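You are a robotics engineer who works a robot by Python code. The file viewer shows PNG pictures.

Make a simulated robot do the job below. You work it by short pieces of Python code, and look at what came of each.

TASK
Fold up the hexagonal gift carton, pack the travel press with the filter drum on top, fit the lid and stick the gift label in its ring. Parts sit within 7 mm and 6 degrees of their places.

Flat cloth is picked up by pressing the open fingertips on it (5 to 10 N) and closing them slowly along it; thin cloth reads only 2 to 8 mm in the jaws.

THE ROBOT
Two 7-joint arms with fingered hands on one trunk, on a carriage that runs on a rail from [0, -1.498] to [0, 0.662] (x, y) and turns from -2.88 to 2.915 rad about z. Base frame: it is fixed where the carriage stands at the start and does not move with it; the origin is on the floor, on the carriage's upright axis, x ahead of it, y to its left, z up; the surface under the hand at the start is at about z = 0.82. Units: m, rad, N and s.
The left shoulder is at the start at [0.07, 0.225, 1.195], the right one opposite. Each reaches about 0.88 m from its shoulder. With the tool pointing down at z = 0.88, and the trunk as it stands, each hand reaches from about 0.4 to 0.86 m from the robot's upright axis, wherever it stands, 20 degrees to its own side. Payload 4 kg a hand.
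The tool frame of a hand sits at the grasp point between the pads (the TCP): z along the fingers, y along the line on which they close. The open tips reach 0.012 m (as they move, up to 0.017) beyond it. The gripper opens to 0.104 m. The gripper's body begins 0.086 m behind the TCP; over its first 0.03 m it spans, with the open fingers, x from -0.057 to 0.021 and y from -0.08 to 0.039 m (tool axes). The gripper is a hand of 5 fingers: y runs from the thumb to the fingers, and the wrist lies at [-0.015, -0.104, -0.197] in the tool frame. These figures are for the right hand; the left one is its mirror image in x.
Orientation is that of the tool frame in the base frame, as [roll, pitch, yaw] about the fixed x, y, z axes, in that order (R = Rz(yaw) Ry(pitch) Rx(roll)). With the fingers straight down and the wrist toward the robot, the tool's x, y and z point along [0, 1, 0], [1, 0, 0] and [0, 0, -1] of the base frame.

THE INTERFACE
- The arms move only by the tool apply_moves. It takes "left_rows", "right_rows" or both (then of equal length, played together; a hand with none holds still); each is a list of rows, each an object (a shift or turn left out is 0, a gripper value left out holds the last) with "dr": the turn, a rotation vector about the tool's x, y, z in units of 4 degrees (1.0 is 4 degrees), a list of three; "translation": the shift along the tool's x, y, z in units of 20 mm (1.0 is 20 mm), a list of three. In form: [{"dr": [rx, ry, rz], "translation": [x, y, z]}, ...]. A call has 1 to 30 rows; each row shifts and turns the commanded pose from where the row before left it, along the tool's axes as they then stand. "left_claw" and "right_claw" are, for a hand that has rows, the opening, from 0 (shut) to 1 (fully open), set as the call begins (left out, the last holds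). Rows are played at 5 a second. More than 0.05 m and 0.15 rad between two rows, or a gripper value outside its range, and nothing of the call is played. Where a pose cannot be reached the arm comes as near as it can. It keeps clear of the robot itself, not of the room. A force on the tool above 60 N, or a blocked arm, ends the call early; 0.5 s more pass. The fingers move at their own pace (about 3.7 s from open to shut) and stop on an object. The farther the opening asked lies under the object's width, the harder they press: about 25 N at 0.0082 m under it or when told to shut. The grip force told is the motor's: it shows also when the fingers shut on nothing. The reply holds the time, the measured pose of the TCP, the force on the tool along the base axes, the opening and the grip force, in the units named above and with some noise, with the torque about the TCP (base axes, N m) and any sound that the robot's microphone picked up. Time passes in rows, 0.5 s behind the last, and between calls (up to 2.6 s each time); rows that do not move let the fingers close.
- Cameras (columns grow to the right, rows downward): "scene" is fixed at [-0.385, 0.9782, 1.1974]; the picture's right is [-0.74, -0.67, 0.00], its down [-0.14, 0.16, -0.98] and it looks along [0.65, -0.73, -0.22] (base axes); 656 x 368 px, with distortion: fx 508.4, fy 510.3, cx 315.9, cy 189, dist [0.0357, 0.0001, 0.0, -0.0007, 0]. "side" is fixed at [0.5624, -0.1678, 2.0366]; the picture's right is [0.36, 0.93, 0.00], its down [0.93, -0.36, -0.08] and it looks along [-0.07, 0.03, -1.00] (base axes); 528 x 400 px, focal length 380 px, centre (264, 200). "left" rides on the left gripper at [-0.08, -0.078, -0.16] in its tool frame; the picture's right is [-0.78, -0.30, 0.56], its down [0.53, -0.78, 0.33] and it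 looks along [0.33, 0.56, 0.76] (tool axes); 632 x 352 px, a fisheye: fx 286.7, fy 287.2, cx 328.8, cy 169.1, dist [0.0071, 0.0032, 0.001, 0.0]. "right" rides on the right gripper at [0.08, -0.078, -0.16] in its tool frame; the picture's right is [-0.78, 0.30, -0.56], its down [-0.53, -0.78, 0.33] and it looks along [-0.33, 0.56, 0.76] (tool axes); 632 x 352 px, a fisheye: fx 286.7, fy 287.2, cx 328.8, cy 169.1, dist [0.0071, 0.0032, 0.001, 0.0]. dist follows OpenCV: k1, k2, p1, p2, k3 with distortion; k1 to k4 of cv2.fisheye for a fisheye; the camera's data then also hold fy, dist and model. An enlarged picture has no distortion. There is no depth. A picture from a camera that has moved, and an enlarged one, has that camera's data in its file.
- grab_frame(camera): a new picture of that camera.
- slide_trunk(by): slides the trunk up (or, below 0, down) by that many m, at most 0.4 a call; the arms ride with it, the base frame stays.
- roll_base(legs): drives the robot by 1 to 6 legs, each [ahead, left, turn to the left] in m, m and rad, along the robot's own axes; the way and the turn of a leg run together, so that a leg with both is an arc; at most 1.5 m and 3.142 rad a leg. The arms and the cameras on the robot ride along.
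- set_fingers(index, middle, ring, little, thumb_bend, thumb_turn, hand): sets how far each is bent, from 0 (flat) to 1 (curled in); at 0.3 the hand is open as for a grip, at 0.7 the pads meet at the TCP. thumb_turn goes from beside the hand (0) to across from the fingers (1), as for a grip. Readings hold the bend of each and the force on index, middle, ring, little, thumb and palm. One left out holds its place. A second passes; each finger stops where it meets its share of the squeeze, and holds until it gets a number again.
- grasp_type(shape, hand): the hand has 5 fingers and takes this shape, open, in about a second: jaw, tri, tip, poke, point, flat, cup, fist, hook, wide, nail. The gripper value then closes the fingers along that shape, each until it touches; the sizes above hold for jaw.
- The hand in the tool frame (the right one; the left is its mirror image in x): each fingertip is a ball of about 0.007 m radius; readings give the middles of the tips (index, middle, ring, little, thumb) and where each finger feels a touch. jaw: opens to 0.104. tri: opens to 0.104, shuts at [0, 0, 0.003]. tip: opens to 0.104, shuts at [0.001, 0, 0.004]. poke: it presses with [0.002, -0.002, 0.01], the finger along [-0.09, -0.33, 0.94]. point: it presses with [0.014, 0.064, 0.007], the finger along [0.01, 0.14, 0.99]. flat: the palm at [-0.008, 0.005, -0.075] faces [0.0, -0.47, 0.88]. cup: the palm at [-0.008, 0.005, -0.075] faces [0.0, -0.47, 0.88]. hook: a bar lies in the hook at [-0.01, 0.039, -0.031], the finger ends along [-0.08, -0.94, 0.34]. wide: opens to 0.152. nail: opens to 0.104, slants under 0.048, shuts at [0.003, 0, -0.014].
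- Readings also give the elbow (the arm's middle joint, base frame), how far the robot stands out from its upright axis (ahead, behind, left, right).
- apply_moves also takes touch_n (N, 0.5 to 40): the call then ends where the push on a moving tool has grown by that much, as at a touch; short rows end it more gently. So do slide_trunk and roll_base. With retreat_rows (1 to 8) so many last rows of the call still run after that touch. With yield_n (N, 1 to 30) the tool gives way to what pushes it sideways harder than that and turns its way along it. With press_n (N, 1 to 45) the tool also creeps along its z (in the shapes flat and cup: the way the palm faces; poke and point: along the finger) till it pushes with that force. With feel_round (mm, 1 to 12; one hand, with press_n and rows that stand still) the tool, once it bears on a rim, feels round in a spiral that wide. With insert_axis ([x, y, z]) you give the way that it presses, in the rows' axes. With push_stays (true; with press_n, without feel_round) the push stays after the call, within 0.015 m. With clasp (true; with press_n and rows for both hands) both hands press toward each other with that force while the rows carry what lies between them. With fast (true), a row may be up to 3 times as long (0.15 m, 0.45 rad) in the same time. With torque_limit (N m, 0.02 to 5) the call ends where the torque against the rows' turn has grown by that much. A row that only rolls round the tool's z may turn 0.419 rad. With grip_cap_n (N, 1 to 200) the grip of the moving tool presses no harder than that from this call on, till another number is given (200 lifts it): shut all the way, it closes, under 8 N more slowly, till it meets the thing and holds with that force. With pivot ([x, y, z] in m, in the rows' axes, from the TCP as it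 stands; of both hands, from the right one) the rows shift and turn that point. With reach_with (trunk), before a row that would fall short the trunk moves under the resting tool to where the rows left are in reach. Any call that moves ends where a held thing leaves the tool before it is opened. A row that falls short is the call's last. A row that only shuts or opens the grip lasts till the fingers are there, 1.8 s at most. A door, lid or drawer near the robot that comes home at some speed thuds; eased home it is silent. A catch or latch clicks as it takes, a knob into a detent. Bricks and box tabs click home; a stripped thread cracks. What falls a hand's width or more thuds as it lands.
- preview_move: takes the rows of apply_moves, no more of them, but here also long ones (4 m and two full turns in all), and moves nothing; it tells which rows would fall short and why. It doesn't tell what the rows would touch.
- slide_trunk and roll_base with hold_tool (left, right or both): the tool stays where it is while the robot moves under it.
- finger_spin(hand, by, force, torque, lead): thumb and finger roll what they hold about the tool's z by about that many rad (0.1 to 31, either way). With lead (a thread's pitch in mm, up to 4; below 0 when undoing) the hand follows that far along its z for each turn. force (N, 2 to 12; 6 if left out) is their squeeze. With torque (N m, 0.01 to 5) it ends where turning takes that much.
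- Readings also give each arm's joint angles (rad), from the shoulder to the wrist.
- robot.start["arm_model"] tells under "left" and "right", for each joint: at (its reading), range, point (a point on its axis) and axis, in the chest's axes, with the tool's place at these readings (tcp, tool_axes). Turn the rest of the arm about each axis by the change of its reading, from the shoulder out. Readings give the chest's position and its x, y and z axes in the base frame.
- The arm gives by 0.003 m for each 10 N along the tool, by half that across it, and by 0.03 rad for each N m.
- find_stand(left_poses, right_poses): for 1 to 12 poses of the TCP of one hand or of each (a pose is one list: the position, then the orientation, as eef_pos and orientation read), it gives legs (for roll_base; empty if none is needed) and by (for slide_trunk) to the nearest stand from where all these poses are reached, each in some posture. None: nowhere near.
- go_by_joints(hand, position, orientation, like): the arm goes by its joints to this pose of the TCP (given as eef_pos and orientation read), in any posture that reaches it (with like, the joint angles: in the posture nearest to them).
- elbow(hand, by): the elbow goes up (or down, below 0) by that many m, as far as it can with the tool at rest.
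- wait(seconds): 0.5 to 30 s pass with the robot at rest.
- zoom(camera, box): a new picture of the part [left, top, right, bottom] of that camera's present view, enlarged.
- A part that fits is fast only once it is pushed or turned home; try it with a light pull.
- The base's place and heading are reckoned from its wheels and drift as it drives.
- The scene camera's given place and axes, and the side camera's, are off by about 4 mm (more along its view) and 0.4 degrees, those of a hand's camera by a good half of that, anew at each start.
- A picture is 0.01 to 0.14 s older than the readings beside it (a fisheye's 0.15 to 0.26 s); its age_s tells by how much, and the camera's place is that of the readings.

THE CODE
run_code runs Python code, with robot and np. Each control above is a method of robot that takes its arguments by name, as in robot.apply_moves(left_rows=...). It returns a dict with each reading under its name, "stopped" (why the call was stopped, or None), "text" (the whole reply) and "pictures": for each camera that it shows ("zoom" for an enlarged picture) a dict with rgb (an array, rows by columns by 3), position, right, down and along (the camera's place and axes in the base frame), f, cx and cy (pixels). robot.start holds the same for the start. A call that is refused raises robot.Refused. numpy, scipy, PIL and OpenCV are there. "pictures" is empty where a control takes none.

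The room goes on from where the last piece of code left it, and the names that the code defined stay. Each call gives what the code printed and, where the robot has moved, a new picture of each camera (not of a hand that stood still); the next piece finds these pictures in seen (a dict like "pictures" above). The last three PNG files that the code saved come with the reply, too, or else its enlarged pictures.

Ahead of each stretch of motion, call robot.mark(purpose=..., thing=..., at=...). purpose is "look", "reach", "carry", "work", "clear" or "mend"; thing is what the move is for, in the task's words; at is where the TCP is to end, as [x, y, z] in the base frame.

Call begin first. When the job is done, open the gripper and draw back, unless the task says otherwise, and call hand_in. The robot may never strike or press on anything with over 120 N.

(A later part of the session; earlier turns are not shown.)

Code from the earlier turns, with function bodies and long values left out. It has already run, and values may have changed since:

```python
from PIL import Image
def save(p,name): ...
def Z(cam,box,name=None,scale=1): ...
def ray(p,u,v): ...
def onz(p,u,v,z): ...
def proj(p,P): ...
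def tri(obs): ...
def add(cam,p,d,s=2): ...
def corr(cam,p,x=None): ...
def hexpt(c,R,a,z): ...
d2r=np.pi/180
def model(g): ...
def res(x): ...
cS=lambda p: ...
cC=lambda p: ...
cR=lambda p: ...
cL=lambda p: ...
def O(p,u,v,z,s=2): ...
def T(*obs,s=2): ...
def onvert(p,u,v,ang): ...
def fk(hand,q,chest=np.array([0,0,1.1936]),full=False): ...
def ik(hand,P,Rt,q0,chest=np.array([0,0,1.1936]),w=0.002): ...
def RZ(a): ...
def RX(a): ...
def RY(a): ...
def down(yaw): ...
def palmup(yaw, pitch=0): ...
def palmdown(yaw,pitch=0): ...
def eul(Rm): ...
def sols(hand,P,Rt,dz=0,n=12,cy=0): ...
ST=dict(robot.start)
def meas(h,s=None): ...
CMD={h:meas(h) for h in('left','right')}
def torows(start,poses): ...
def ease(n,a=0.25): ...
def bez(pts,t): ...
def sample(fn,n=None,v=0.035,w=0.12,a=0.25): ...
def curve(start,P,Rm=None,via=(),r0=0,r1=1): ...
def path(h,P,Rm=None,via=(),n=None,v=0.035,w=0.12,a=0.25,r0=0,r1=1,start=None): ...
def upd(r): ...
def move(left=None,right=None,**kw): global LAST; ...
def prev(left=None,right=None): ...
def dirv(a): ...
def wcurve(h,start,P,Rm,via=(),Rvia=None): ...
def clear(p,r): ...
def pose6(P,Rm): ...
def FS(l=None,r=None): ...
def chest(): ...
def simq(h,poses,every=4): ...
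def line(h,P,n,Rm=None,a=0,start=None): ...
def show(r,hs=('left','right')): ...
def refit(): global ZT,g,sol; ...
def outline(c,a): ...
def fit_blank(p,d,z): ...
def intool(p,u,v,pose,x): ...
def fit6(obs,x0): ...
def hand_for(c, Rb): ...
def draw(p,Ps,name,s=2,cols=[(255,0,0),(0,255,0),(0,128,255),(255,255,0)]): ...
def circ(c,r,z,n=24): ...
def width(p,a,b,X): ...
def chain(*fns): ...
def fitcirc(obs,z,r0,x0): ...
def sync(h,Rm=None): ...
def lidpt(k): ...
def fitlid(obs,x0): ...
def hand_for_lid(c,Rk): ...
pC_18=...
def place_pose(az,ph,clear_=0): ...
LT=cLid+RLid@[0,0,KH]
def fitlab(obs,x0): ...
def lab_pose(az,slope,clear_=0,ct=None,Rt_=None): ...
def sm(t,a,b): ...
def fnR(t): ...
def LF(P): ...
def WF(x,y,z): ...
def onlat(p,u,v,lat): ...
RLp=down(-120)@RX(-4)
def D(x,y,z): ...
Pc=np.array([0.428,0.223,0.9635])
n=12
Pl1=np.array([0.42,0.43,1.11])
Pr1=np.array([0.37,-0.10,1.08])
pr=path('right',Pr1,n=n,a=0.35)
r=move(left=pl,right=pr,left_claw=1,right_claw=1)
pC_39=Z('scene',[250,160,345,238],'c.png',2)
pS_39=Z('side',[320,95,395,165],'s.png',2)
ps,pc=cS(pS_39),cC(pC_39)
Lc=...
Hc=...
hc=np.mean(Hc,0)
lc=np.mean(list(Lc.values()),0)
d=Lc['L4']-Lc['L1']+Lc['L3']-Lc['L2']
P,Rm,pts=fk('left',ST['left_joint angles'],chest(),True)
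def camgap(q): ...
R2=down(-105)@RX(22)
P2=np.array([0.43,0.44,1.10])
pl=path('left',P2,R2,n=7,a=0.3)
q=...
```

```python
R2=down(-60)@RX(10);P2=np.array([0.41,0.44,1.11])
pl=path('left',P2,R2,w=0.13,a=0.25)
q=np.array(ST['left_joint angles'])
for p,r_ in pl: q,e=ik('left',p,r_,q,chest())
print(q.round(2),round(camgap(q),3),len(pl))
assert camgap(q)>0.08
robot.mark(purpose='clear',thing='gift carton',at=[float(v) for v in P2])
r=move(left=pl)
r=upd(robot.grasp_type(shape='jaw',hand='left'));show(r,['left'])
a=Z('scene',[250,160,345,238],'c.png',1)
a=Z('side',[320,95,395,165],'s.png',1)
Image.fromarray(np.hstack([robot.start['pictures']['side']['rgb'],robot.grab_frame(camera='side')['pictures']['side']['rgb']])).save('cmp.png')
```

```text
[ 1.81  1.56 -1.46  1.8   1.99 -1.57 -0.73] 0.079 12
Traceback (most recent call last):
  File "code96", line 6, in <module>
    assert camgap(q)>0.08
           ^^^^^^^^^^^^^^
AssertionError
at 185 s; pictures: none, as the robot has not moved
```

```python
R2=down(-55)@RX(10)
pl=path('left',P2,R2,w=0.13,a=0.25)
q=np.array(ST['left_joint angles'])
for p,r_ in pl: q,e=ik('left',p,r_,q,chest())
print(q.round(2),round(camgap(q),3),len(pl))
assert camgap(q)>0.08
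robot.mark(purpose='clear',thing='gift carton',at=[float(v) for v in P2])
r=move(left=pl)
r=upd(robot.grasp_type(shape='jaw',hand='left'));show(r,['left'])
a=Z('scene',[250,160,345,238],'c.png',1)
a=Z('side',[320,95,395,165],'s.png',1)
Image.fromarray(np.hstack([robot.start['pictures']['side']['rgb'],robot.grab_frame(camera='side')['pictures']['side']['rgb']])).save('cmp.png')
```

```text
[ 1.81  1.57 -1.45  1.83  1.96 -1.55 -0.64] 0.085 12
t 187.4 stopped: None
left joints allow a turn about the tool's z of: [1.047, -1.92] | trunk travel left (down, up): [-0.701, 0.239] | chest position: [0.0003, 0.0002, 1.2049]
left pos [0.4094 0.4416 1.1101] err [-0.6  1.6  0.1] rot err deg [-0.44  0.04  0.18]
    orientation: [-2.973, 0.005, 0.614] | contact_force: [0.2, -0.4, -0.1] | torque: [0.02, -0.01, 0.02] | opening: 0.0001 | finger_force: 0.1 | shape: point | bend: [0.29, 1.0, 1.0, 1.0, 0.99, 0.87] | finger forces: [0.0, 0.0, 0.0, 0.0, 0.0, 0.0] | fingertips: [[-0.0142, 0.0623, -0.0003], [0.0102, -0.0061, -0.0571], [0.0248, -0.0104, -0.0623], [0.0372, -0.0104, -0.0669], [-0.0182, 0.031, -0.0269]] | joint angles: [1.752, 1.574, -1.395, 1.817, 1.963, -1.545, -0.649] | elbow: [0.0853, 0.5654, 1.2133]
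t 188.3 stopped: None
trunk travel left (down, up): [-0.701, 0.239] | chest position: [0.0004, 0.0002, 1.2049]
left pos [0.4097 0.4413 1.11  ] err [-0.3  1.3  0. ] rot err deg [-0.41 -0.01  0.01]
    orientation: [-2.973, 0.004, 0.611] | contact_force: [0.2, -0.3, 0.5] | torque: [-0.01, 0.0, -0.01] | opening: 0.0928 | finger_force: 0.0 | shape: jaw | bend: [0.31, 0.37, 0.37, 0.43, 0.33, 0.96] | finger forces: [0.0, 0.0, 0.0, 0.0, 0.0, 0.1] | fingertips: [[-0.0053, 0.0577, 0.002], [0.0115, 0.05, 0.0051], [0.0275, 0.0505, 0.0022], [0.0428, 0.0445, -0.0136], [-0.0018, -0.0542, 0.0025]] | joint angles: [1.752, 1.574, -1.395, 1.817, 1.965, -1.546, -0.649] | elbow: [0.0868, 0.566, 1.2125]
at 189 s; pictures: scene, left, side, c.png, s.png, cmp.png
```

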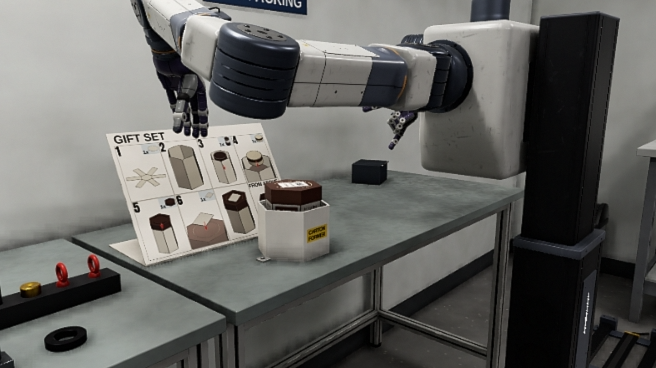

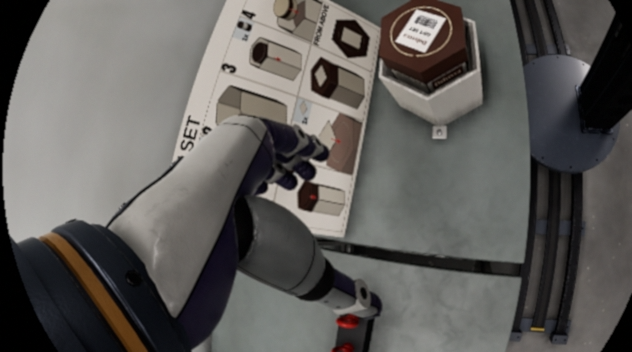

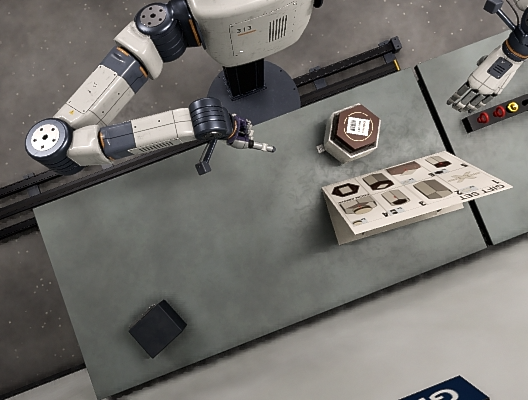

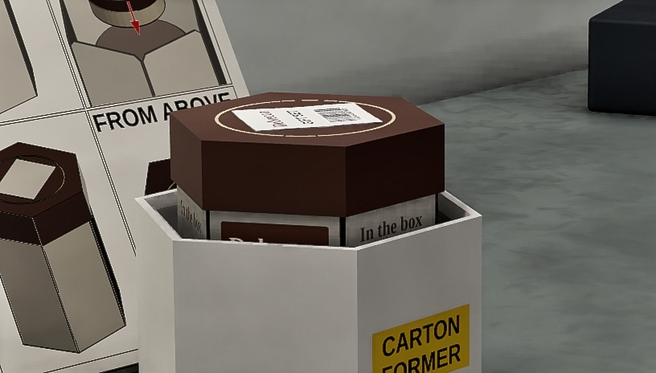

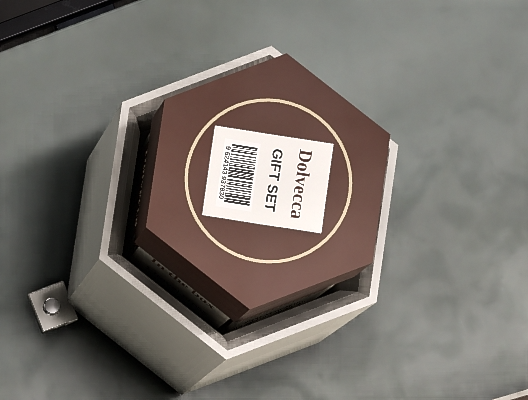

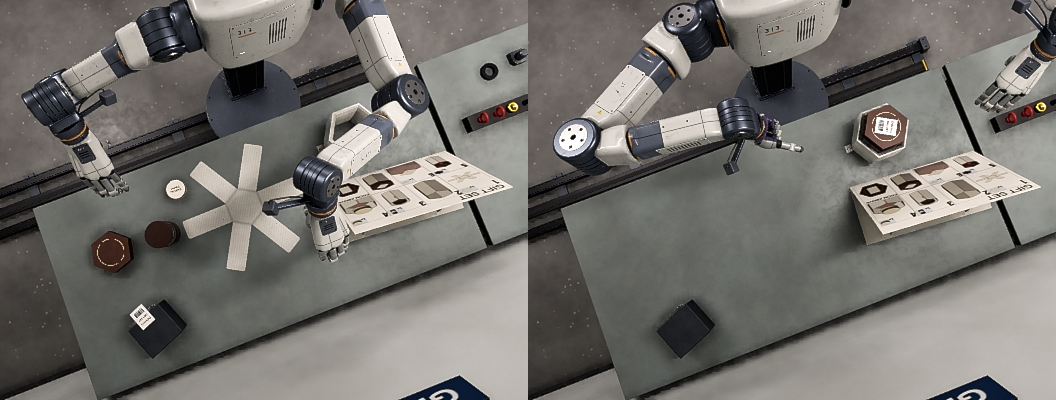

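Request:
hand_in()

```text
Handed in.
```

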